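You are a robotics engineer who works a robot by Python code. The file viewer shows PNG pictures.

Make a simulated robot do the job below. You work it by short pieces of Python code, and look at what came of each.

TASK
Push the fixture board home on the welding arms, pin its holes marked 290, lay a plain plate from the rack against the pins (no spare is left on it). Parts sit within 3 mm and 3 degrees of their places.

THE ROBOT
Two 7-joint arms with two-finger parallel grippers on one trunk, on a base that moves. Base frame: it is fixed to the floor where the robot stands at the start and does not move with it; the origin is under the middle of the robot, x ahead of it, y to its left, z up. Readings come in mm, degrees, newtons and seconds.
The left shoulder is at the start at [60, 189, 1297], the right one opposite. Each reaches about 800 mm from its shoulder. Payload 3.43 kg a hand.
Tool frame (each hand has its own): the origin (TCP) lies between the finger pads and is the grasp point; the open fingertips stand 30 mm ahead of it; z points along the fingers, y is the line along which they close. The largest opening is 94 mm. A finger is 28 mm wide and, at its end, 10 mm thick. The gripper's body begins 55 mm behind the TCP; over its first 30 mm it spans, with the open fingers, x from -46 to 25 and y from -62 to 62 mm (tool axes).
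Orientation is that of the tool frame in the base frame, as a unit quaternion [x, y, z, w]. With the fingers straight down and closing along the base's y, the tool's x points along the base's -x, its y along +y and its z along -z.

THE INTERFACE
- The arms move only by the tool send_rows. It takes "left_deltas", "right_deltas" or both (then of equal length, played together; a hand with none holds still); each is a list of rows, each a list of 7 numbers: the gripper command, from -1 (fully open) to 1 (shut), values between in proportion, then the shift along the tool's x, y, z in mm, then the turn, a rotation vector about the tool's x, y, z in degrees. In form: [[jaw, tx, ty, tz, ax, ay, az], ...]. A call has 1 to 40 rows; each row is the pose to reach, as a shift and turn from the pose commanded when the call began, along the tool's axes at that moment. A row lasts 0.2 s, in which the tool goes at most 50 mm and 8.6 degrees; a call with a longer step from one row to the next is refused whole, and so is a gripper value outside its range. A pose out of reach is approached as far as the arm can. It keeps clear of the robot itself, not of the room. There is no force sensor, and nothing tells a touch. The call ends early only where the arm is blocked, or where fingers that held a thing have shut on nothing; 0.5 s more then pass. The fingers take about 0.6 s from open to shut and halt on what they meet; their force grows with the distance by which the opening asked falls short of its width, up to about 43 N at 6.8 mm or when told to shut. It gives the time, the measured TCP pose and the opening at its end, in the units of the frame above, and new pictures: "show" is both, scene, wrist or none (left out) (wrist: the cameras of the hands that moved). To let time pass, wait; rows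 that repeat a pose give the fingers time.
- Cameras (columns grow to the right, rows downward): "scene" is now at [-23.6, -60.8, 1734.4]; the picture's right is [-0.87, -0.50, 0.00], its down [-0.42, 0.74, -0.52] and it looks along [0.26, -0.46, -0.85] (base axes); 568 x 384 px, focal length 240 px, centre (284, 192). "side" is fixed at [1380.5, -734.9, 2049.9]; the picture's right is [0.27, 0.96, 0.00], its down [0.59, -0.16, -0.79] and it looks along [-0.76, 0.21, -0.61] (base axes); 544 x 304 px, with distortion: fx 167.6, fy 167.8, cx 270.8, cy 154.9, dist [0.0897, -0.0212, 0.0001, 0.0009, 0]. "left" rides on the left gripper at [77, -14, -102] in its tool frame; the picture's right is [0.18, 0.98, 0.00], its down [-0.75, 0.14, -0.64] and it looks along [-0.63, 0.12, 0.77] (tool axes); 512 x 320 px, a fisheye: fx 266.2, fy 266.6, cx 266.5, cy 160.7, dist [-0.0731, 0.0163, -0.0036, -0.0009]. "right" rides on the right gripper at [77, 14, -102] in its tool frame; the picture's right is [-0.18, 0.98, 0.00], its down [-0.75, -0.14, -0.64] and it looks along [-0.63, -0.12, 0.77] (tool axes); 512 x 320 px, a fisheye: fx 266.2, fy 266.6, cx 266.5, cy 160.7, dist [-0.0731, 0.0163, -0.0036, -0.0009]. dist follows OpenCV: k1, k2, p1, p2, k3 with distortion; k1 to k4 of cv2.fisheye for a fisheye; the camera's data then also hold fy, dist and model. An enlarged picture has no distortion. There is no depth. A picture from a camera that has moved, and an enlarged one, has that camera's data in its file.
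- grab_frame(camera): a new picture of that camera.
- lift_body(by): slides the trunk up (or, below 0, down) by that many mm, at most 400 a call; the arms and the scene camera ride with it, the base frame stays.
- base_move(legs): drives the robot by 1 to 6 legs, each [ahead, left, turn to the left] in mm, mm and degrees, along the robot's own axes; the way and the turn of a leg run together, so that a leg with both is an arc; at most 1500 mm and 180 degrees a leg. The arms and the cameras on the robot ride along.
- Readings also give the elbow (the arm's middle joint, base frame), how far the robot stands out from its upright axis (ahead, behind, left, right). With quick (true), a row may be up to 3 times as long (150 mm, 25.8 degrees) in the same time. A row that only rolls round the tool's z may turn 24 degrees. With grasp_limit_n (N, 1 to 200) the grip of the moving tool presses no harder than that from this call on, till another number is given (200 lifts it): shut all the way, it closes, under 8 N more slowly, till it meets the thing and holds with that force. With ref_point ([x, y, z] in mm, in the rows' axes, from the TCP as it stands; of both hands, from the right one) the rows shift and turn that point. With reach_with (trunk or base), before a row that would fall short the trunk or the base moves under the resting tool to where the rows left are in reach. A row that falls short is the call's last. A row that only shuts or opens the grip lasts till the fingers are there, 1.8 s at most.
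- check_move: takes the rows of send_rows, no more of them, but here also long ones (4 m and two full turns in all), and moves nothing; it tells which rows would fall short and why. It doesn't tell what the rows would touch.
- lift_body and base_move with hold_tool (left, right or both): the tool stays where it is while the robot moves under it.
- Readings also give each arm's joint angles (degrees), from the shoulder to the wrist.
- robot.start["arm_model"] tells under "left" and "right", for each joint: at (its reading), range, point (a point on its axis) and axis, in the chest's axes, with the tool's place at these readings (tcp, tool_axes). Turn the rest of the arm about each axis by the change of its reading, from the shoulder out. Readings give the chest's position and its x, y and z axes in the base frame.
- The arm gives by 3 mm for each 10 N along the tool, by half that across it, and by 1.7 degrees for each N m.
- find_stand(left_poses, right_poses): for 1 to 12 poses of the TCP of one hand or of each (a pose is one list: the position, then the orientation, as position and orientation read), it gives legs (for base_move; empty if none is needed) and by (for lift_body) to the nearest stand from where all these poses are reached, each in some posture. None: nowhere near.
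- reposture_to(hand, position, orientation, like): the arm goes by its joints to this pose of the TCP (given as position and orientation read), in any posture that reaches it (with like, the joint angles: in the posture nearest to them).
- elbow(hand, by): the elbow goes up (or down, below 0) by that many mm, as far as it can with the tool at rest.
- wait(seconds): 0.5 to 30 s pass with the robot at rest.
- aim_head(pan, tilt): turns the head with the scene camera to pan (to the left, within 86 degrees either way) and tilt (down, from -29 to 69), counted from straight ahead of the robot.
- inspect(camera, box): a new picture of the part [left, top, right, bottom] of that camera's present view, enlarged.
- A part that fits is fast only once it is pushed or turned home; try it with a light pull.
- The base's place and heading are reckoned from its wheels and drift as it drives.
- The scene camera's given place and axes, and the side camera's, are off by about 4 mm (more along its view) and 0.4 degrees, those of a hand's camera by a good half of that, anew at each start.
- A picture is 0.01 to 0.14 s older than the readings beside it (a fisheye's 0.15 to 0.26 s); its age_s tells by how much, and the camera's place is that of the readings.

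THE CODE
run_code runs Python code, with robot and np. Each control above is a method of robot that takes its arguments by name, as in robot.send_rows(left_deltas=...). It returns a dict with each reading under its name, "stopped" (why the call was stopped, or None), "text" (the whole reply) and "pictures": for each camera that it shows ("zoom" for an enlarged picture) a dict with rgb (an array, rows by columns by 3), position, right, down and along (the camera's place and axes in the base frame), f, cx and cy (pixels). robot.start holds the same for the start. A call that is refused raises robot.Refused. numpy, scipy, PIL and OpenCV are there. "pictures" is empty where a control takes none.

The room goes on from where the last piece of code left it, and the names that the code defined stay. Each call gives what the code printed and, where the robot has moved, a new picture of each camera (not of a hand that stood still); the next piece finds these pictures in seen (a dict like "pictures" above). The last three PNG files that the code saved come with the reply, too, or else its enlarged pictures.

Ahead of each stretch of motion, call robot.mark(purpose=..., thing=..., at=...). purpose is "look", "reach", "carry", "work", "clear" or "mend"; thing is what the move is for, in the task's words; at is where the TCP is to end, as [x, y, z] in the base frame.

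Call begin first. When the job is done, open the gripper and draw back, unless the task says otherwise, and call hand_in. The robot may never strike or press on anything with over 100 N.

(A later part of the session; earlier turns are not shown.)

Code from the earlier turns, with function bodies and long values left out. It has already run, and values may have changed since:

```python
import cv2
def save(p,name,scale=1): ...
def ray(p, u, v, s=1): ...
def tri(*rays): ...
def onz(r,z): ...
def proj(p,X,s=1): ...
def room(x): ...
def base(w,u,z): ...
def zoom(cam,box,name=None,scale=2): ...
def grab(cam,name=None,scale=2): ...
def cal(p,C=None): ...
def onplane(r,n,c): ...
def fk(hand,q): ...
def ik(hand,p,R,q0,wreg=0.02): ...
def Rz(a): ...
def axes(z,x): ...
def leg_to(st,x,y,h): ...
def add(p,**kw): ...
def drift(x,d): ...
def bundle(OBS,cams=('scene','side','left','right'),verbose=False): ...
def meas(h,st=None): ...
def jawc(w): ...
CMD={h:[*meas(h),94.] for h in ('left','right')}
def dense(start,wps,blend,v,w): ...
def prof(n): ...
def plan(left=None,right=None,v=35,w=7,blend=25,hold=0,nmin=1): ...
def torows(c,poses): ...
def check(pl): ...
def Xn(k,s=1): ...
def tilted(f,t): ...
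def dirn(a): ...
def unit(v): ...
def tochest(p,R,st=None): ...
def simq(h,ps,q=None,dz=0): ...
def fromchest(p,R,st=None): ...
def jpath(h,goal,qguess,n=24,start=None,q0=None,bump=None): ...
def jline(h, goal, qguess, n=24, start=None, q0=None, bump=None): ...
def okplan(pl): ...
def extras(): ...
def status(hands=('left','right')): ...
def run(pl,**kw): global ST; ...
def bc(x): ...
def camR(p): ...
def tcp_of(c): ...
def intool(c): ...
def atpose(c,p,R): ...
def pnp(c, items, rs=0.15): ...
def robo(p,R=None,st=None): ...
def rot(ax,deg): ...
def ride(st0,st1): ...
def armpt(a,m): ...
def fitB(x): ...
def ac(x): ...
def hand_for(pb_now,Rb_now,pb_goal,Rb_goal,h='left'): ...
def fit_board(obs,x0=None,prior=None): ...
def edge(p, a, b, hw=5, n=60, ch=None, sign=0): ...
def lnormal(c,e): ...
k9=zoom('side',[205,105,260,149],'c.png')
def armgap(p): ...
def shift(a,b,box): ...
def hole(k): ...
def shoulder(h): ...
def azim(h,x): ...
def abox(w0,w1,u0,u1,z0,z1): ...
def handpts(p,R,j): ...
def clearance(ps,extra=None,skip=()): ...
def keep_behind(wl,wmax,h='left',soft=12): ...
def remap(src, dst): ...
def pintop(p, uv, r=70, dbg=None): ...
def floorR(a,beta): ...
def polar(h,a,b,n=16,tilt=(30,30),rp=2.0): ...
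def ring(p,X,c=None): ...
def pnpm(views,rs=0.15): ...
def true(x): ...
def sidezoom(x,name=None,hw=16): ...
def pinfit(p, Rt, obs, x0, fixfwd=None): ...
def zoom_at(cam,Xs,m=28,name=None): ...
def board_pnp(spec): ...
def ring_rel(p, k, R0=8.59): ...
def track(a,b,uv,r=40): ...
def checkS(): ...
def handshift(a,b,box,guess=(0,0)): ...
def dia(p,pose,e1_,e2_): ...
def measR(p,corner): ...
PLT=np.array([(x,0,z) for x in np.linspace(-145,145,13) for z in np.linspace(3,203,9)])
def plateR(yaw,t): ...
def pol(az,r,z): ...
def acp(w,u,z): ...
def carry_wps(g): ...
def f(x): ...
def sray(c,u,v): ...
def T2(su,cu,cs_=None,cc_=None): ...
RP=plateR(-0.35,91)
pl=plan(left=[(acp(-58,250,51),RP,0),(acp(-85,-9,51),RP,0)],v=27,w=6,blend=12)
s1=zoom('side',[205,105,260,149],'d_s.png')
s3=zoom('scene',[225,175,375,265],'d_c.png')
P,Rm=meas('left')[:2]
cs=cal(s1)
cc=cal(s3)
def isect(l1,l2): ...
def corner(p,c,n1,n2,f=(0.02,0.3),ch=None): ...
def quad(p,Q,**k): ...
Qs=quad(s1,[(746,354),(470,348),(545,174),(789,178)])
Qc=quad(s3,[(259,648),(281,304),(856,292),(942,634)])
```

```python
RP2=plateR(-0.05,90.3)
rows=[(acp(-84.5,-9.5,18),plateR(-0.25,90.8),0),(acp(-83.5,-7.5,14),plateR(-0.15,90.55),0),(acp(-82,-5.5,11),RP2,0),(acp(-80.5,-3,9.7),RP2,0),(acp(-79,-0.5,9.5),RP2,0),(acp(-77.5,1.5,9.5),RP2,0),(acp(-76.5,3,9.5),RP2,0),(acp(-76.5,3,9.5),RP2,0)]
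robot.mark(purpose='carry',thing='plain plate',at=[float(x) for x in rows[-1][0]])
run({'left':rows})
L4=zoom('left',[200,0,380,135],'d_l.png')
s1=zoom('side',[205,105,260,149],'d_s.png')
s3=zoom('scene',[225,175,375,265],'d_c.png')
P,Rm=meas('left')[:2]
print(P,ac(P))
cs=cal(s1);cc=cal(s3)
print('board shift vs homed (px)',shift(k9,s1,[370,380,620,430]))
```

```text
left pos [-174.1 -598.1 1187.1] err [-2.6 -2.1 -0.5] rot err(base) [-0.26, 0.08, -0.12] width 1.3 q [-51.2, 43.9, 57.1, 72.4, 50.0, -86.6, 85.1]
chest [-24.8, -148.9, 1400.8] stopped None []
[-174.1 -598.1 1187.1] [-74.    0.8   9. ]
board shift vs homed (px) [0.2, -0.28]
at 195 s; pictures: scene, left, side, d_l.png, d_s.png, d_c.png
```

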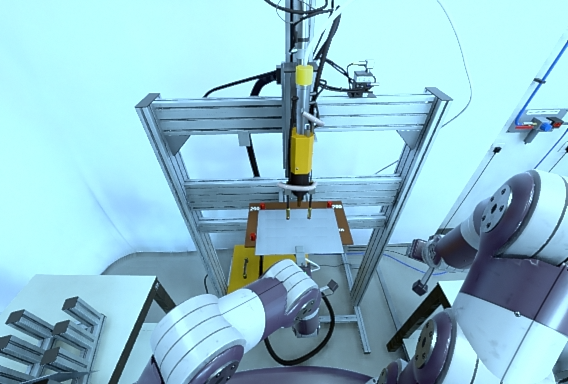

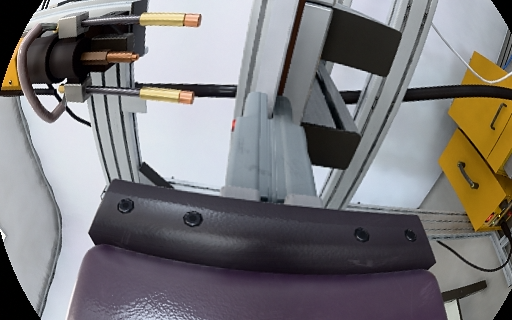

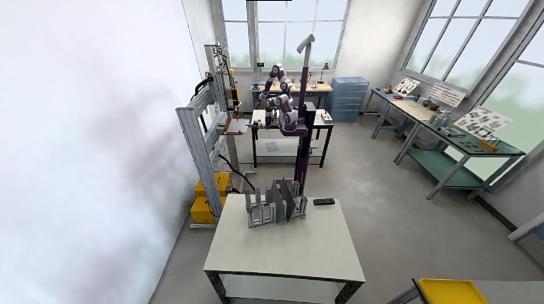

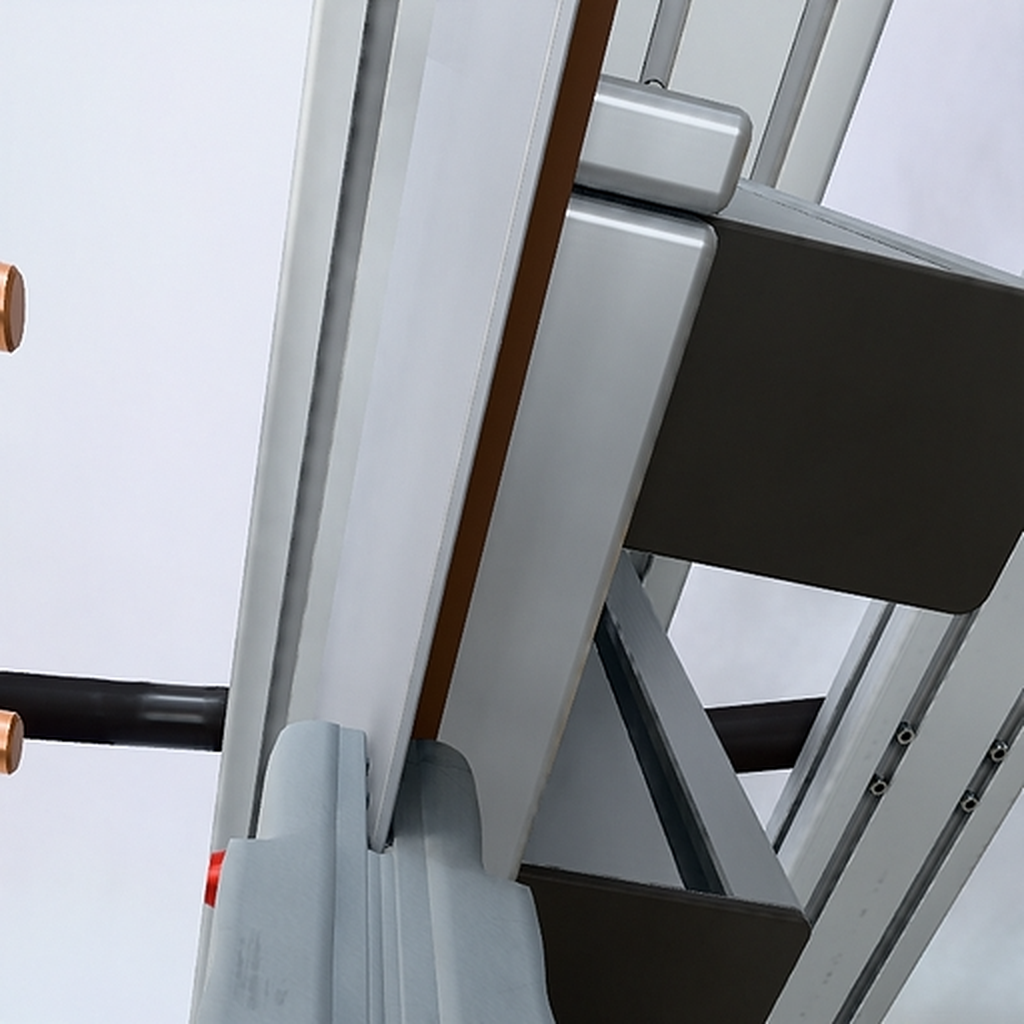

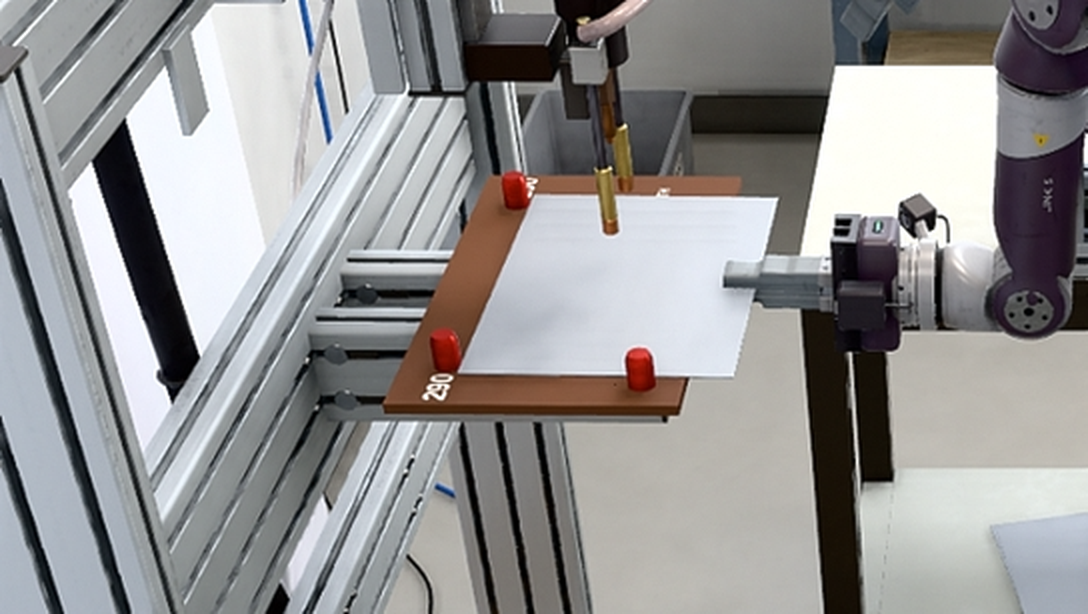

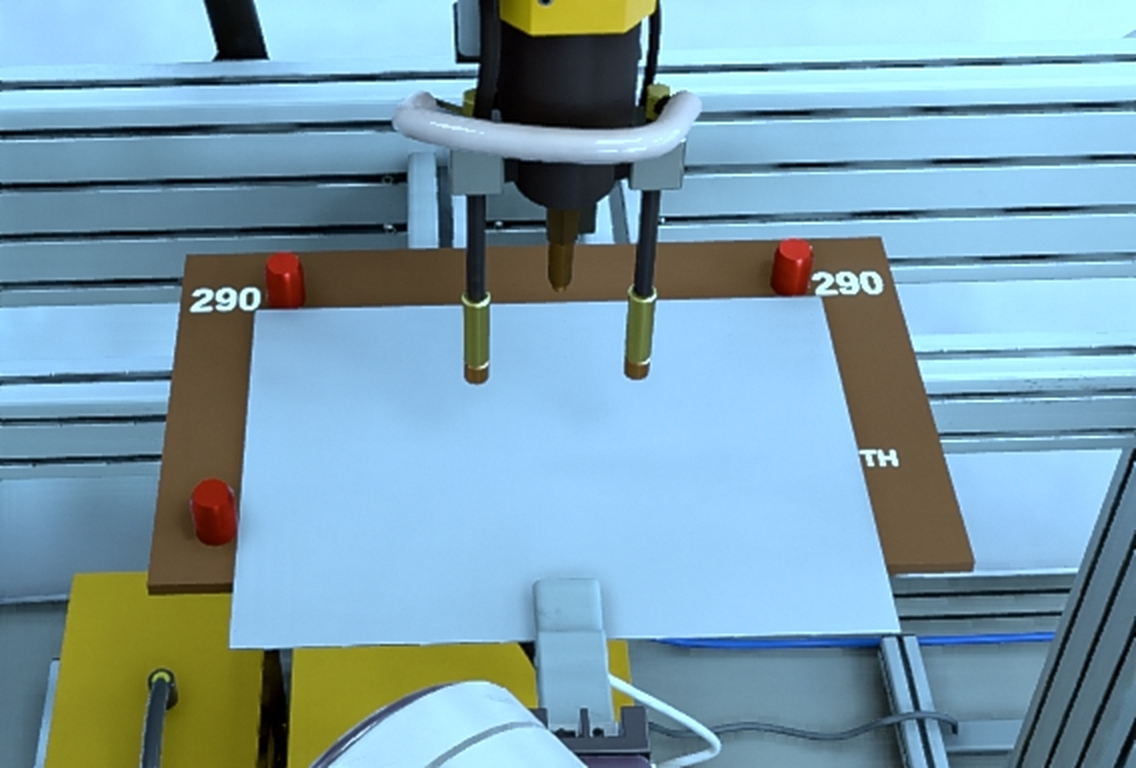

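```python
def platefit(s1,s3,Qs0=[(735,377),(458,373),(535,195),(779,198)],Qc0=[(229,648),(255,310),(821,296),(899,634)]):
    cs=cal(s1);cc=cal(s3)
    Qs=quad(s1,Qs0);Qc=quad(s3,Qc0)
    for n,a,b in zip(['FL','BL','BR','FR'],Qs,Qc): print(n,np.round(a,1),np.round(b,1),*T2(a,b,cs,cc))
platefit(s1,s3)
from PIL import Image
def pinviews(name):
    tiles=[]
    sc=cal(grab('scene'))
    for k in ['hS','hL','hR']:
        X=hole(k)+[0,0,6]
        uv=proj(sc,X);a=zoom('scene',[uv[0]-12,uv[1]-8,uv[0]+12,uv[1]+8])
        b=sidezoom(X,hw=8)
        t=[]
        for p,XX in ((a,X),(b,true(X))):
            c=cal(p);u=proj(c,XX);d=np.linalg.norm(XX-c['position']);r=26*p['f']/d
            M=np.array([[190/r,0,190-u[0]*190/r],[0,190/r,190-u[1]*190/r]])
            t.append(cv2.warpAffine(p['rgb'],M,(380,380),flags=cv2.INTER_CUBIC))
        tiles.append(np.vstack(t))
    im=np.hstack(tiles);Image.fromarray(im).save(name);return im
V1=pinviews('pins.png')
```

```text
FL [733.  375.8] [228.1 648.6] [-70.1 147.    9.7] [0.7 0.7]
BL [456.2 373. ] [254.6 309.7] [130.2 146.6  10.4] [0.2 0.2]
BR [533.6 193.8] [820.5 295.8] [ 129.7 -143.5   10.3] [0.4 0.4]
FR [777.9 197.5] [901.1 632.2] [ -70.6 -143.1    8.5] [0.7 0.7]
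at 195 s; pictures: pins.png
```

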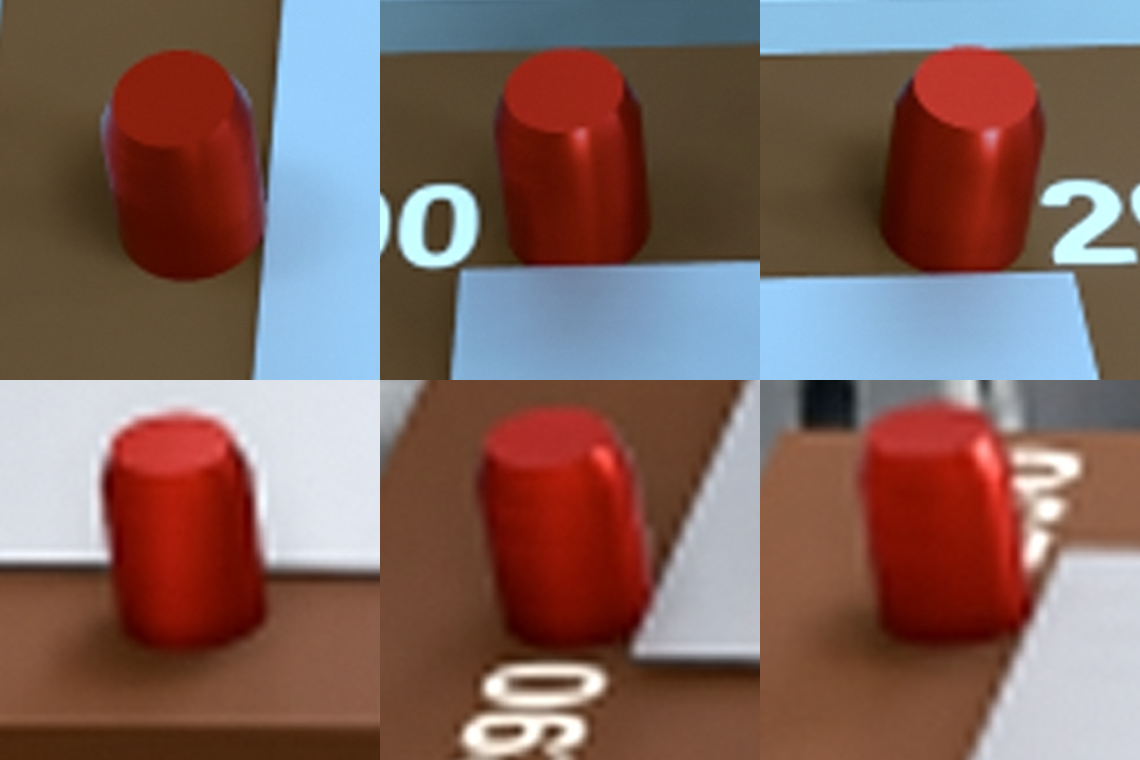

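```python
RP3=plateR(0.1,90.2)
e=acp(-75.2,2.5,9.5)
robot.mark(purpose='work',thing='plain plate against the pins',at=[float(x) for x in e])
run({'left':[(e,RP3,0),(e,RP3,0)]})
s1=zoom('side',[205,105,260,149]);s3=zoom('scene',[225,175,375,265]);platefit(s1,s3)
robot.mark(purpose='clear',thing='plain plate',at=[float(x) for x in e])
run({'left':[(e,RP3,14),(e,RP3,30)]})
L5=grab('left','d_l.png')
s1=zoom('side',[205,105,260,149],'d_s.png');s3=zoom('scene',[225,175,375,265]);platefit(s1,s3)
print('board shift vs homed (px)',shift(k9,s1,[370,380,620,430]))
V2=pinviews('pins.png')
```

```text
left pos [-174.4 -597.6 1189. ] err [-2.2 -0.4  1.4] rot err(base) [-0.37, 0.02, -0.19] width 1.3 q [-51.1, 44.1, 57.0, 72.2, 50.1, -86.4, 84.9]
chest [-24.4, -148.6, 1400.8] stopped None []
FL [732.5 375.8] [229.  646.6] [-69.6 147.    9.8] [0.5 0.5]
BL [455.6 373.1] [254.8 308.2] [130.7 146.9  10.7] [0.1 0.1]
BR [532.5 193.8] [820.  294.2] [ 130.5 -143.1   10.5] [0.4 0.4]
FR [776.9 197.3] [901.1 629.8] [ -69.8 -143.     8.8] [0.6 0.6]
left pos [-176.3 -599.5 1187.6] err [-4.1 -2.3  0. ] rot err(base) [-0.22, -0.08, -0.11] width 30.3 q [-51.1, 44.0, 56.9, 72.3, 50.0, -86.0, 84.7]
chest [-24.3, -148.8, 1400.8] stopped None []
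FL [732.5 375.5] [229.4 646.2] [-69.5 146.8  10. ] [0.4 0.4]
BL [455.8 374. ] [255.5 309.9] [130.6 146.6   9.6] [0.2 0.2]
BR [532.4 195.4] [820.  295.6] [ 130.9 -143.3    9. ] [0.3 0.3]
FR [777.8 196.5] [901.7 629.3] [ -70.3 -143.     9.6] [0.3 0.3]
board shift vs homed (px) [0.25, -0.3]
at 197 s; pictures: scene, left, side, d_l.png, d_s.png, pins.png
```

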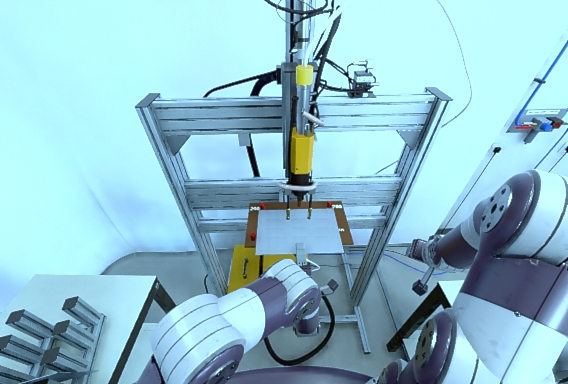

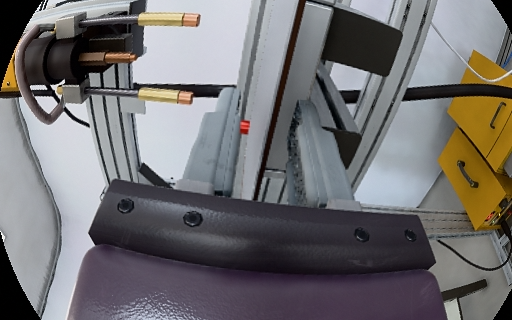

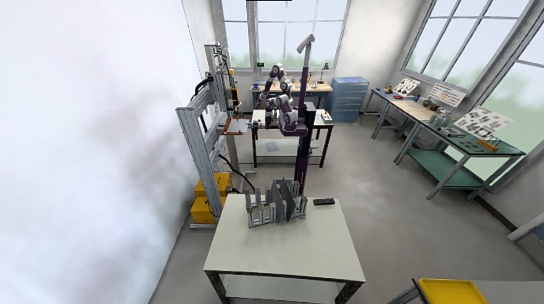

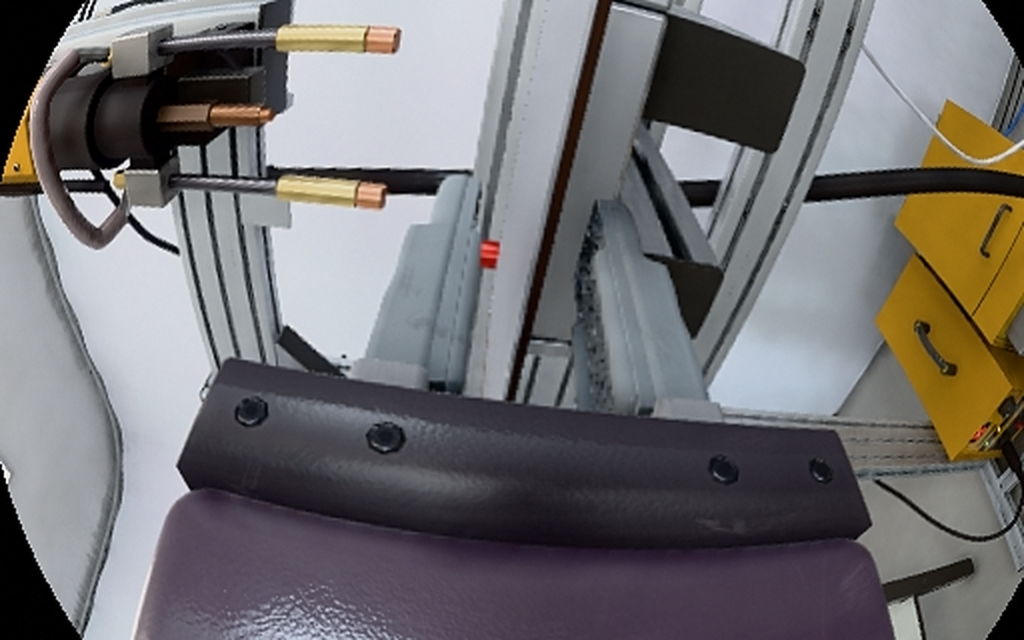

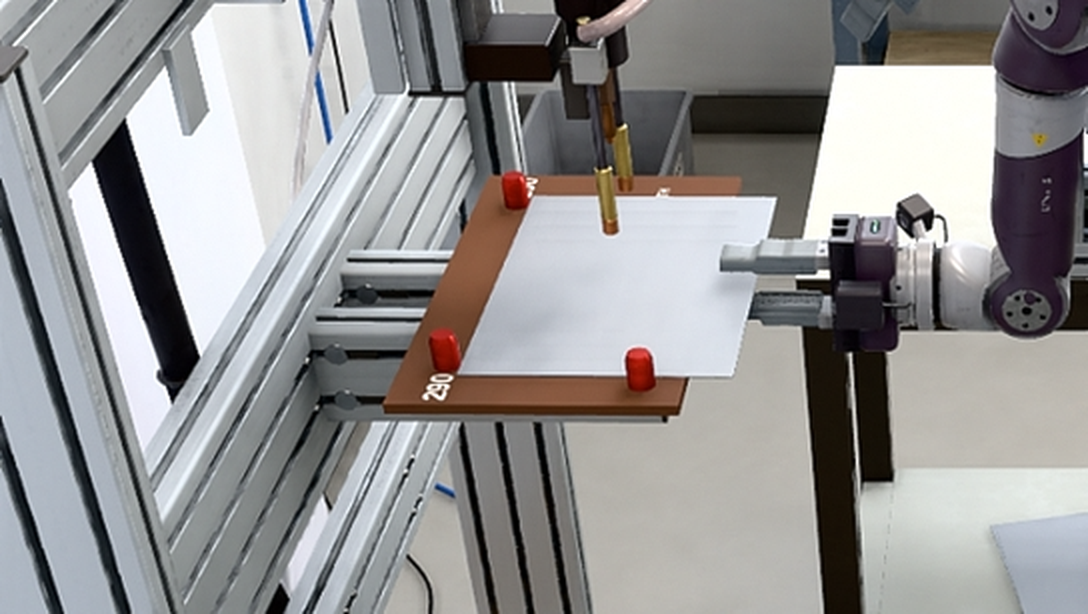

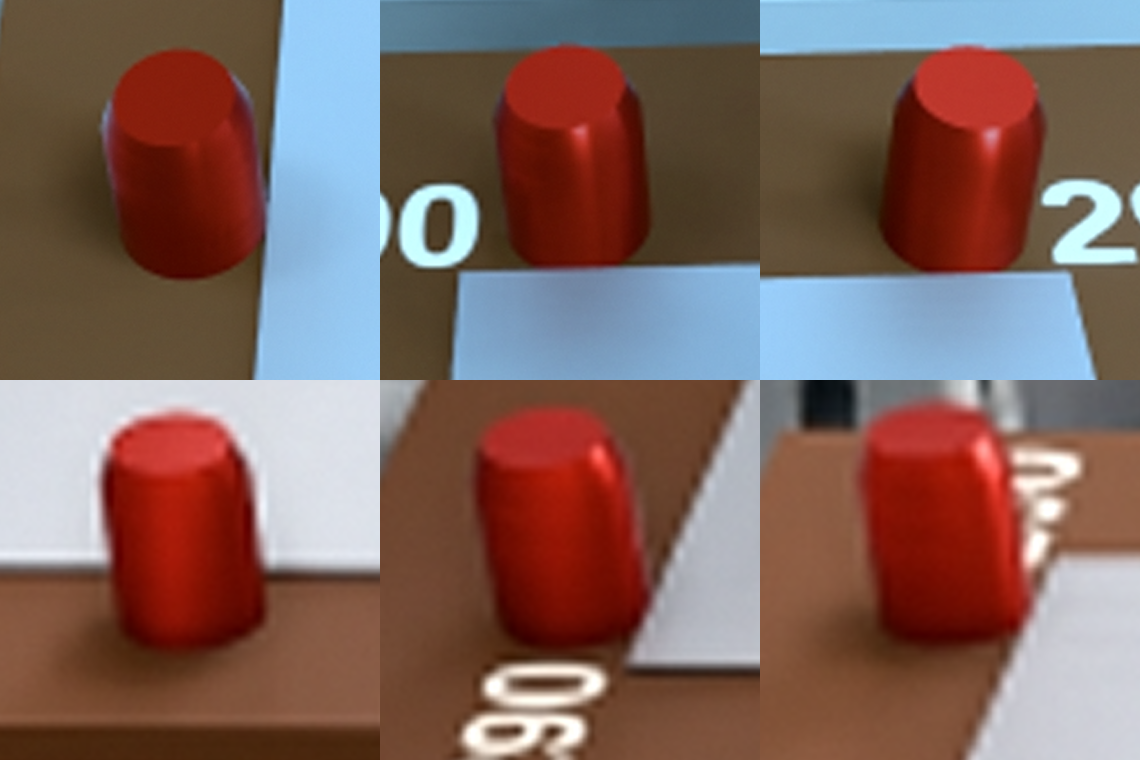

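```python
for end,Re in [((-185,130,25),plateR(0,88)),((-185,220,35),plateR(5,80)),((-200,300,40),plateR(5,75)),((-180,2,12),RP3)]:
    pl=plan(left=[(acp(-135,4,10),RP3,45),(acp(*end),Re,80)],v=32,w=6,blend=18)
    print(end);ok=okplan(pl)
    clearance(pl['left'])
```

```text
(-185, 130, 25)
10 rows; left hand would fall short: row 5, 6, 7, 8, 9, 10 (row 5: the arm would meet the robot's body; short by 9.0 mm and 0.0 degrees; the last pose is in reach with the trunk moved by -150.0 mm; with reach_with the robot looks for a place from which the rows are in reach)
{'board': (17, 0), 'arms': (52, 0), 'legs': (79, 0), 'gun': (116, 0)}
(-185, 220, 35)
12 rows; left hand would fall short: row 6, 7, 8, 9, 10, 11, 12 (row 6: the arm would meet the robot's body; short by 30.0 mm and 1.0 degrees; the last pose is in reach with the trunk moved by -100.0 mm; with reach_with the robot looks for a place from which the rows are in reach)
{'board': (18, 0), 'arms': (53, 0), 'legs': (79, 0), 'gun': (116, 0), 'pinhS': (116, 6)}
(-200, 300, 40)
15 rows; left hand would fall short: row 6, 7, 8, 9, 10, 11, 12, 13, 14, 15 (row 6: the arm would meet the robot's body; short by 26.0 mm and 1.0 degrees; the last pose is in reach with the trunk moved by -600.0 mm; with reach_with the robot looks for a place from which the rows are in reach)
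{'board': (18, 0), 'arms': (53, 0), 'legs': (79, 0), 'gun': (116, 0), 'pinhS': (113, 6)}
(-180, 2, 12)
5 rows; left hand would fall short: row 4, 5 (row 4: the arm would meet the robot's body; short by 23.0 mm and 0.0 degrees; the last pose is in reach with the trunk moved by -150.0 mm; with reach_with the robot looks for a place from which the rows are in reach)
{'board': (23, 0), 'arms': (58, 0), 'legs': (84, 0), 'gun': (117, 0)}
at 197 s; pictures: scene, side
```

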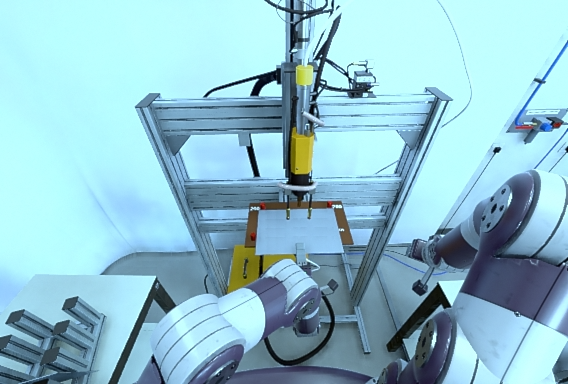

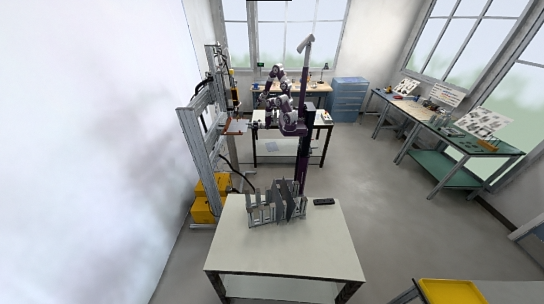

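```python
cands={}
for nm,wps in {
 'a':[(acp(-128,3,10),RP3,45),(acp(-132,150,20),plateR(-8,80),70),(acp(-150,330,40),plateR(-12,62),80)],
 'b':[(acp(-126,3,10),RP3,45),(acp(-126,170,15),plateR(-15,88),70),(acp(-150,330,40),plateR(-25,75),80)],
 'c':[(acp(-125,3,10),RP3,45),(acp(-125,320,30),plateR(0,80),80)]}.items():
    pl=plan(left=wps,v=34,w=6,blend=12);cands[nm]=pl
    print(nm);ok=okplan(pl);clearance(pl['left'])
    print(np.round([ac(p[0]+30*p[1][:,2]) for p in pl['left'][:8]],0).tolist())
```

```text
a
15 rows; every row is in reach
{'board': (18, 0), 'arms': (53, 0), 'legs': (80, 0), 'gun': (116, 0), 'pinhS': (81, 7)}
[[-53.0, 3.0, 10.0], [-69.0, 3.0, 10.0], [-92.0, 4.0, 10.0], [-99.0, 32.0, 11.0], [-100.0, 63.0, 12.0], [-101.0, 93.0, 13.0], [-102.0, 124.0, 14.0], [-104.0, 155.0, 15.0]]
b
15 rows; every row is in reach
{'board': (18, 0), 'arms': (53, 0), 'legs': (80, 0), 'gun': (116, 0), 'pinhS': (78, 7)}
[[-53.0, 3.0, 10.0], [-69.0, 3.0, 10.0], [-92.0, 5.0, 10.0], [-96.0, 34.0, 11.0], [-96.0, 64.0, 12.0], [-96.0, 94.0, 12.0], [-97.0, 124.0, 13.0], [-97.0, 154.0, 14.0]]
c
14 rows; every row is in reach
{'board': (18, 0), 'arms': (53, 0), 'legs': (80, 0), 'gun': (116, 0), 'pinhS': (78, 7)}
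[[-53.0, 3.0, 10.0], [-70.0, 3.0, 10.0], [-93.0, 8.0, 10.0], [-95.0, 40.0, 12.0], [-95.0, 73.0, 13.0], [-95.0, 106.0, 15.0], [-95.0, 139.0, 16.0], [-95.0, 172.0, 18.0]]
at 197 s; pictures: scene, side
```

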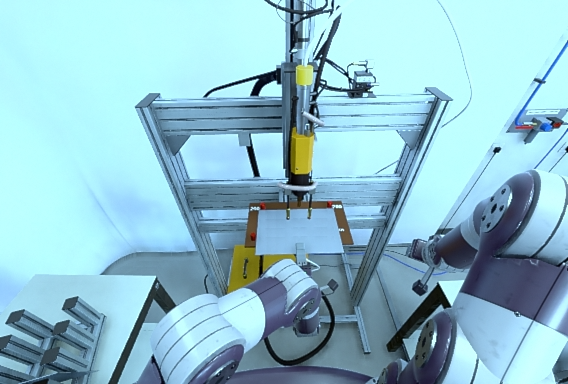

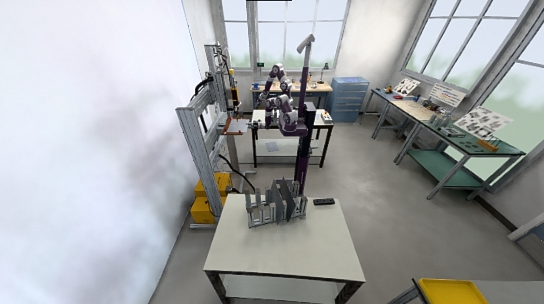

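```python
pl=cands['a']
robot.mark(purpose='clear',thing='plain plate',at=[float(x) for x in pl['left'][-1][0]])
run(pl)
s1=zoom('side',[205,105,260,149],'d_s.png');s3=zoom('scene',[225,175,375,265],'d_c.png');platefit(s1,s3)
print('board shift vs homed (px)',shift(k9,s1,[370,380,620,430]))
V3=pinviews('pins.png')
```

```text
left pos [ 162.4 -592.  1218.5] err [-1.2 -3.1  0.4] rot err(base) [-0.28, -0.16, 0.0] width 80.3 q [33.9, 12.0, 55.8, 117.9, -44.9, -66.2, 85.2]
chest [-21.1, -149.8, 1403.6] stopped None []
FL [732.5 375.6] [233.9 650. ] [-69.5 146.9  10. ] [0.4 0.4]
BL [455.9 374. ] [259.2 313.8] [130.6 146.7   9.7] [0.1 0.1]
BR [532.5 195.4] [822.3 300.2] [ 130.8 -143.3    9. ] [0.3 0.3]
FR [776.9 196.3] [904.  633.5] [ -69.9 -143.     9.5] [0.6 0.6]
board shift vs homed (px) [0.23, -0.22]
at 201 s; pictures: scene, left, side, d_s.png, d_c.png, pins.png
```

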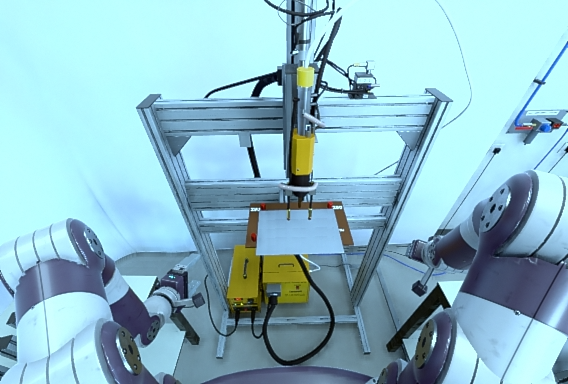

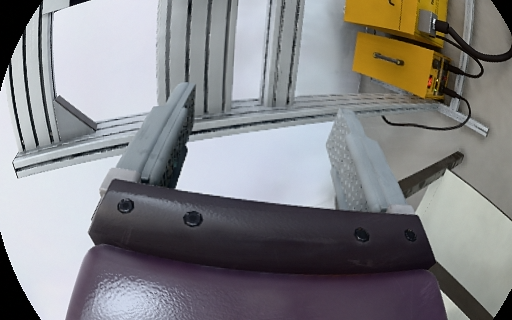

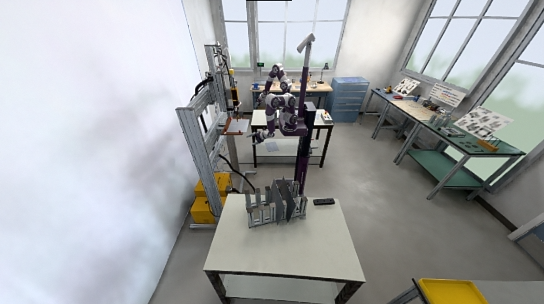

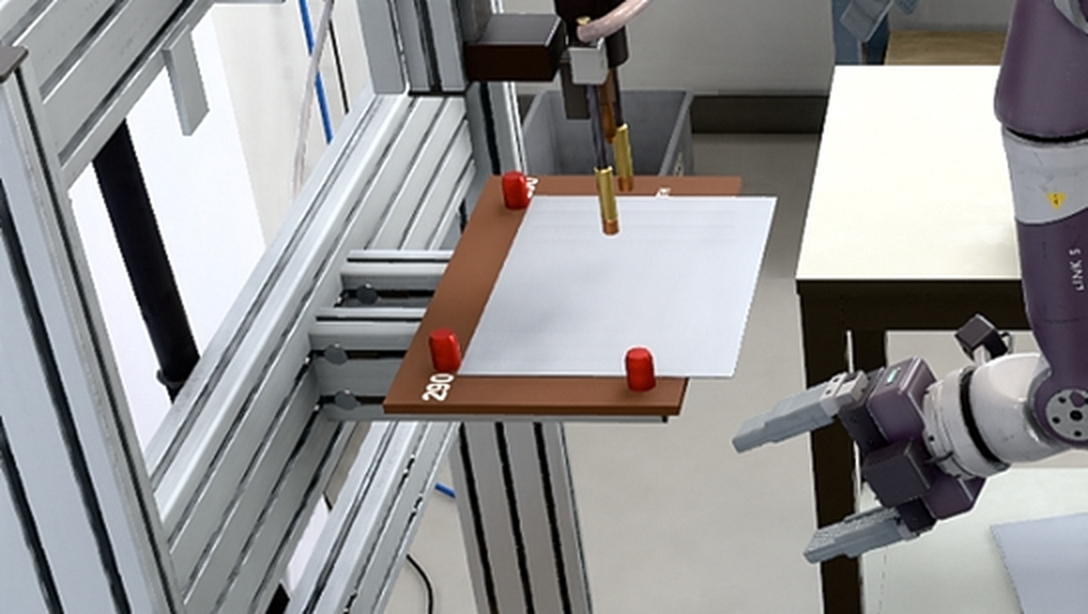

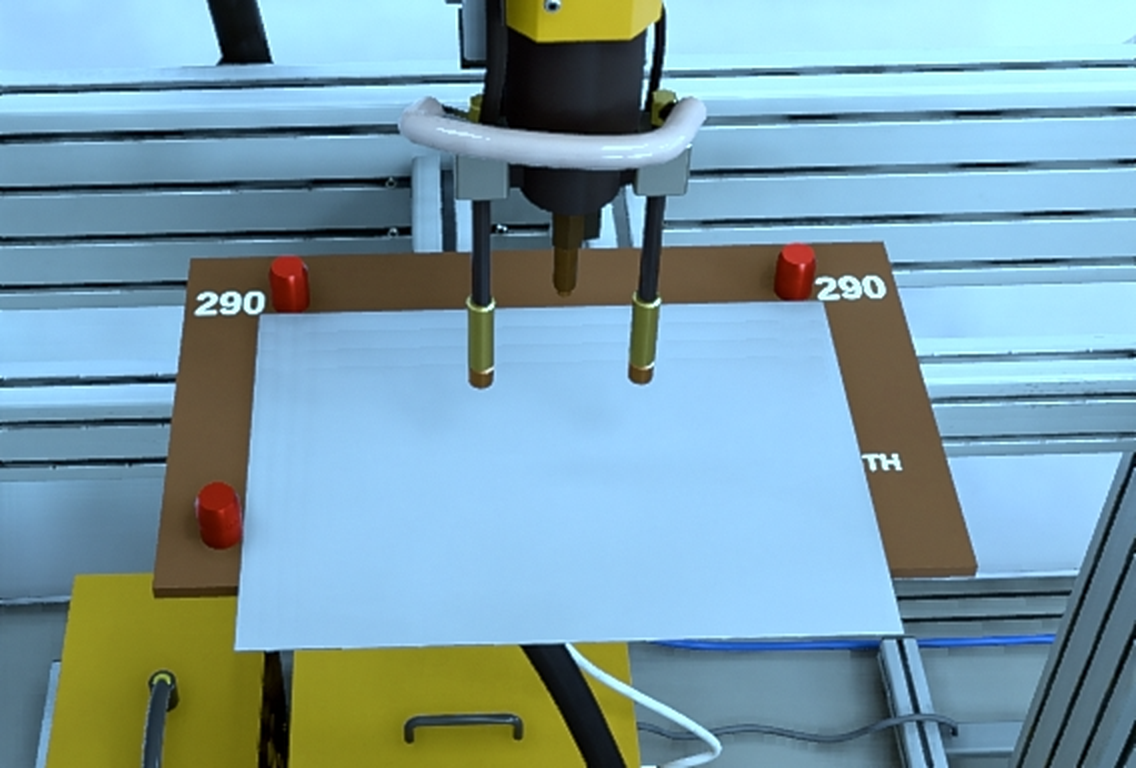

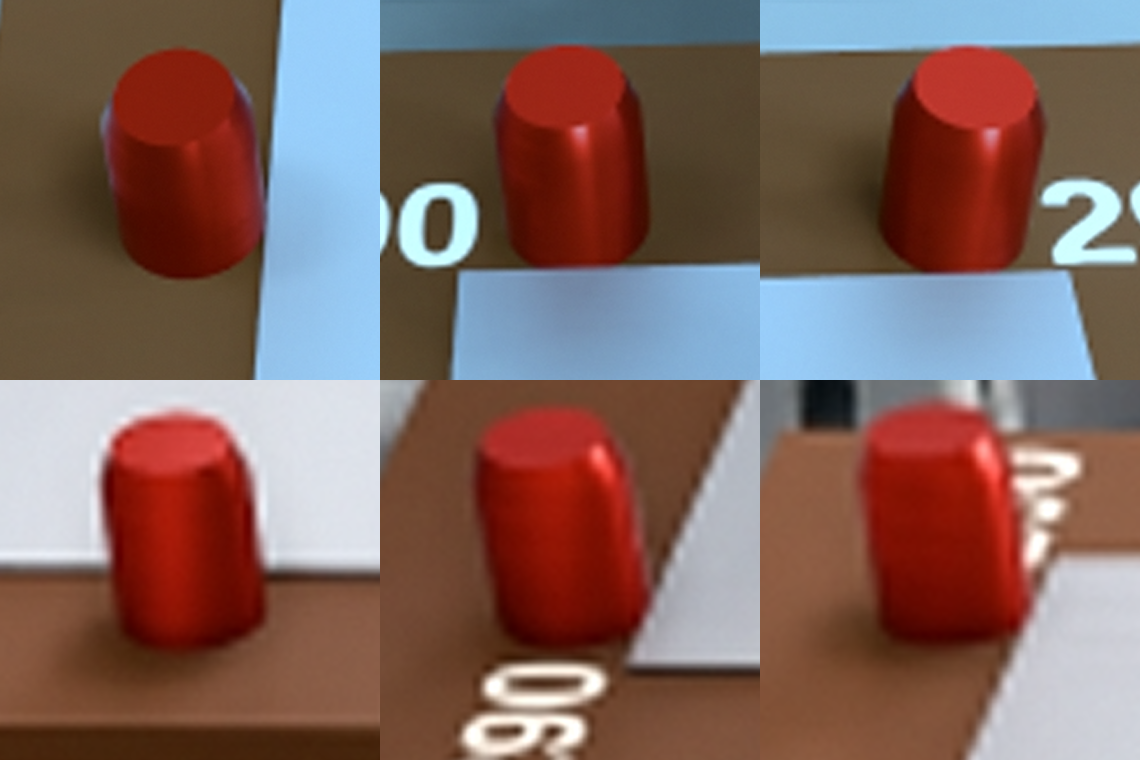

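```python
a=robot.start['pictures']['side']['rgb'];b=grab('side')['rgb']
im=np.vstack([a[40:300,150:480],b[40:300,150:480]])
Image.fromarray(cv2.resize(im,None,fx=2.5,fy=2.5,interpolation=cv2.INTER_CUBIC)).save('cmp.png')
status()
```

```text
left pos [ 162.4 -592.  1218.5] err [-1.2 -3.1  0.4] rot err(base) [-0.28, -0.16, 0.0] width 80.3 q [33.9, 12.0, 55.8, 117.9, -44.9, -66.2, 85.2]
right pos [-482.2 -453.2 1290. ] err [ 0.  -0.3 -1.9] rot err(base) [0.01, -0.08, 0.18] width 60.6 q [34.5, 8.0, 17.7, 129.5, -14.9, -10.5, 10.9]
chest [-21.1, -149.8, 1403.6] stopped None []
at 201 s; pictures: cmp.png
```

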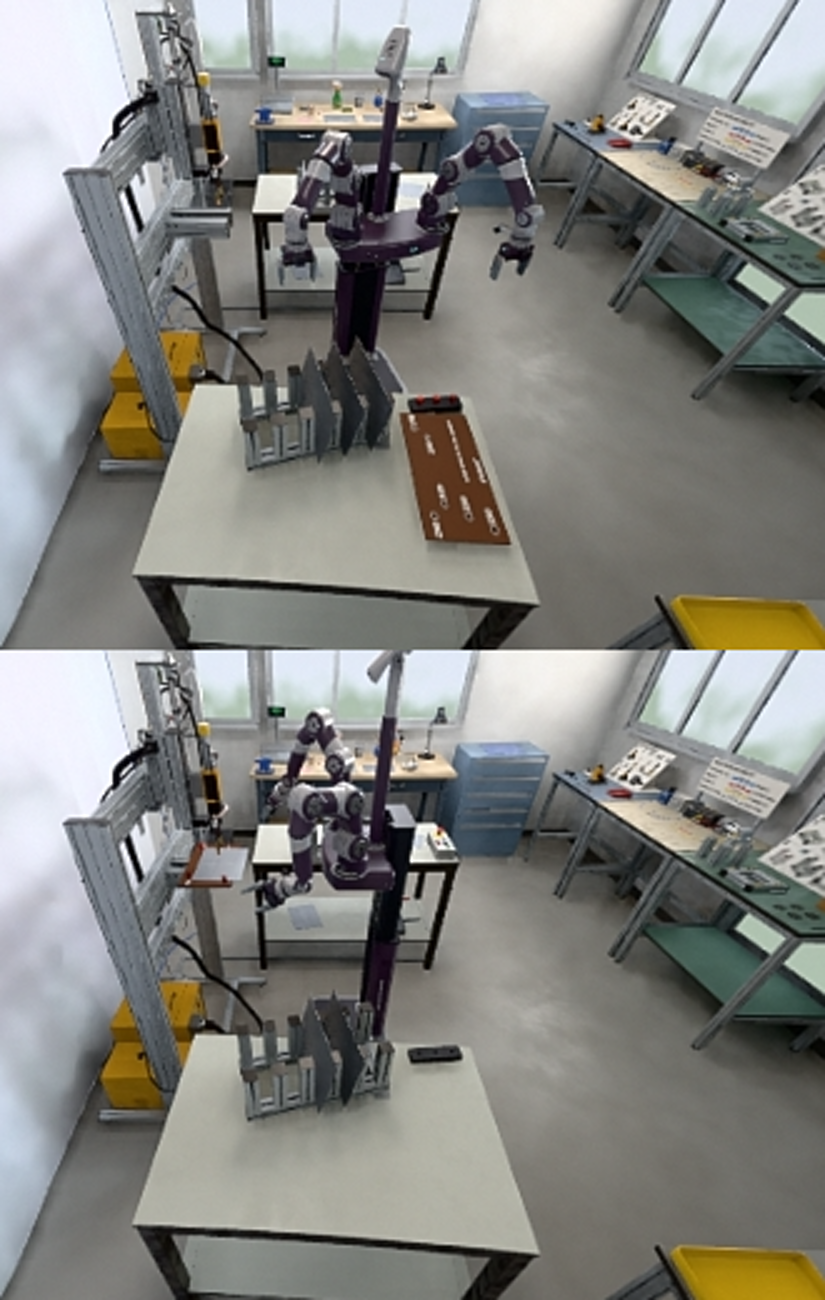

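Request:
hand_in()

```text
Handed in.
```

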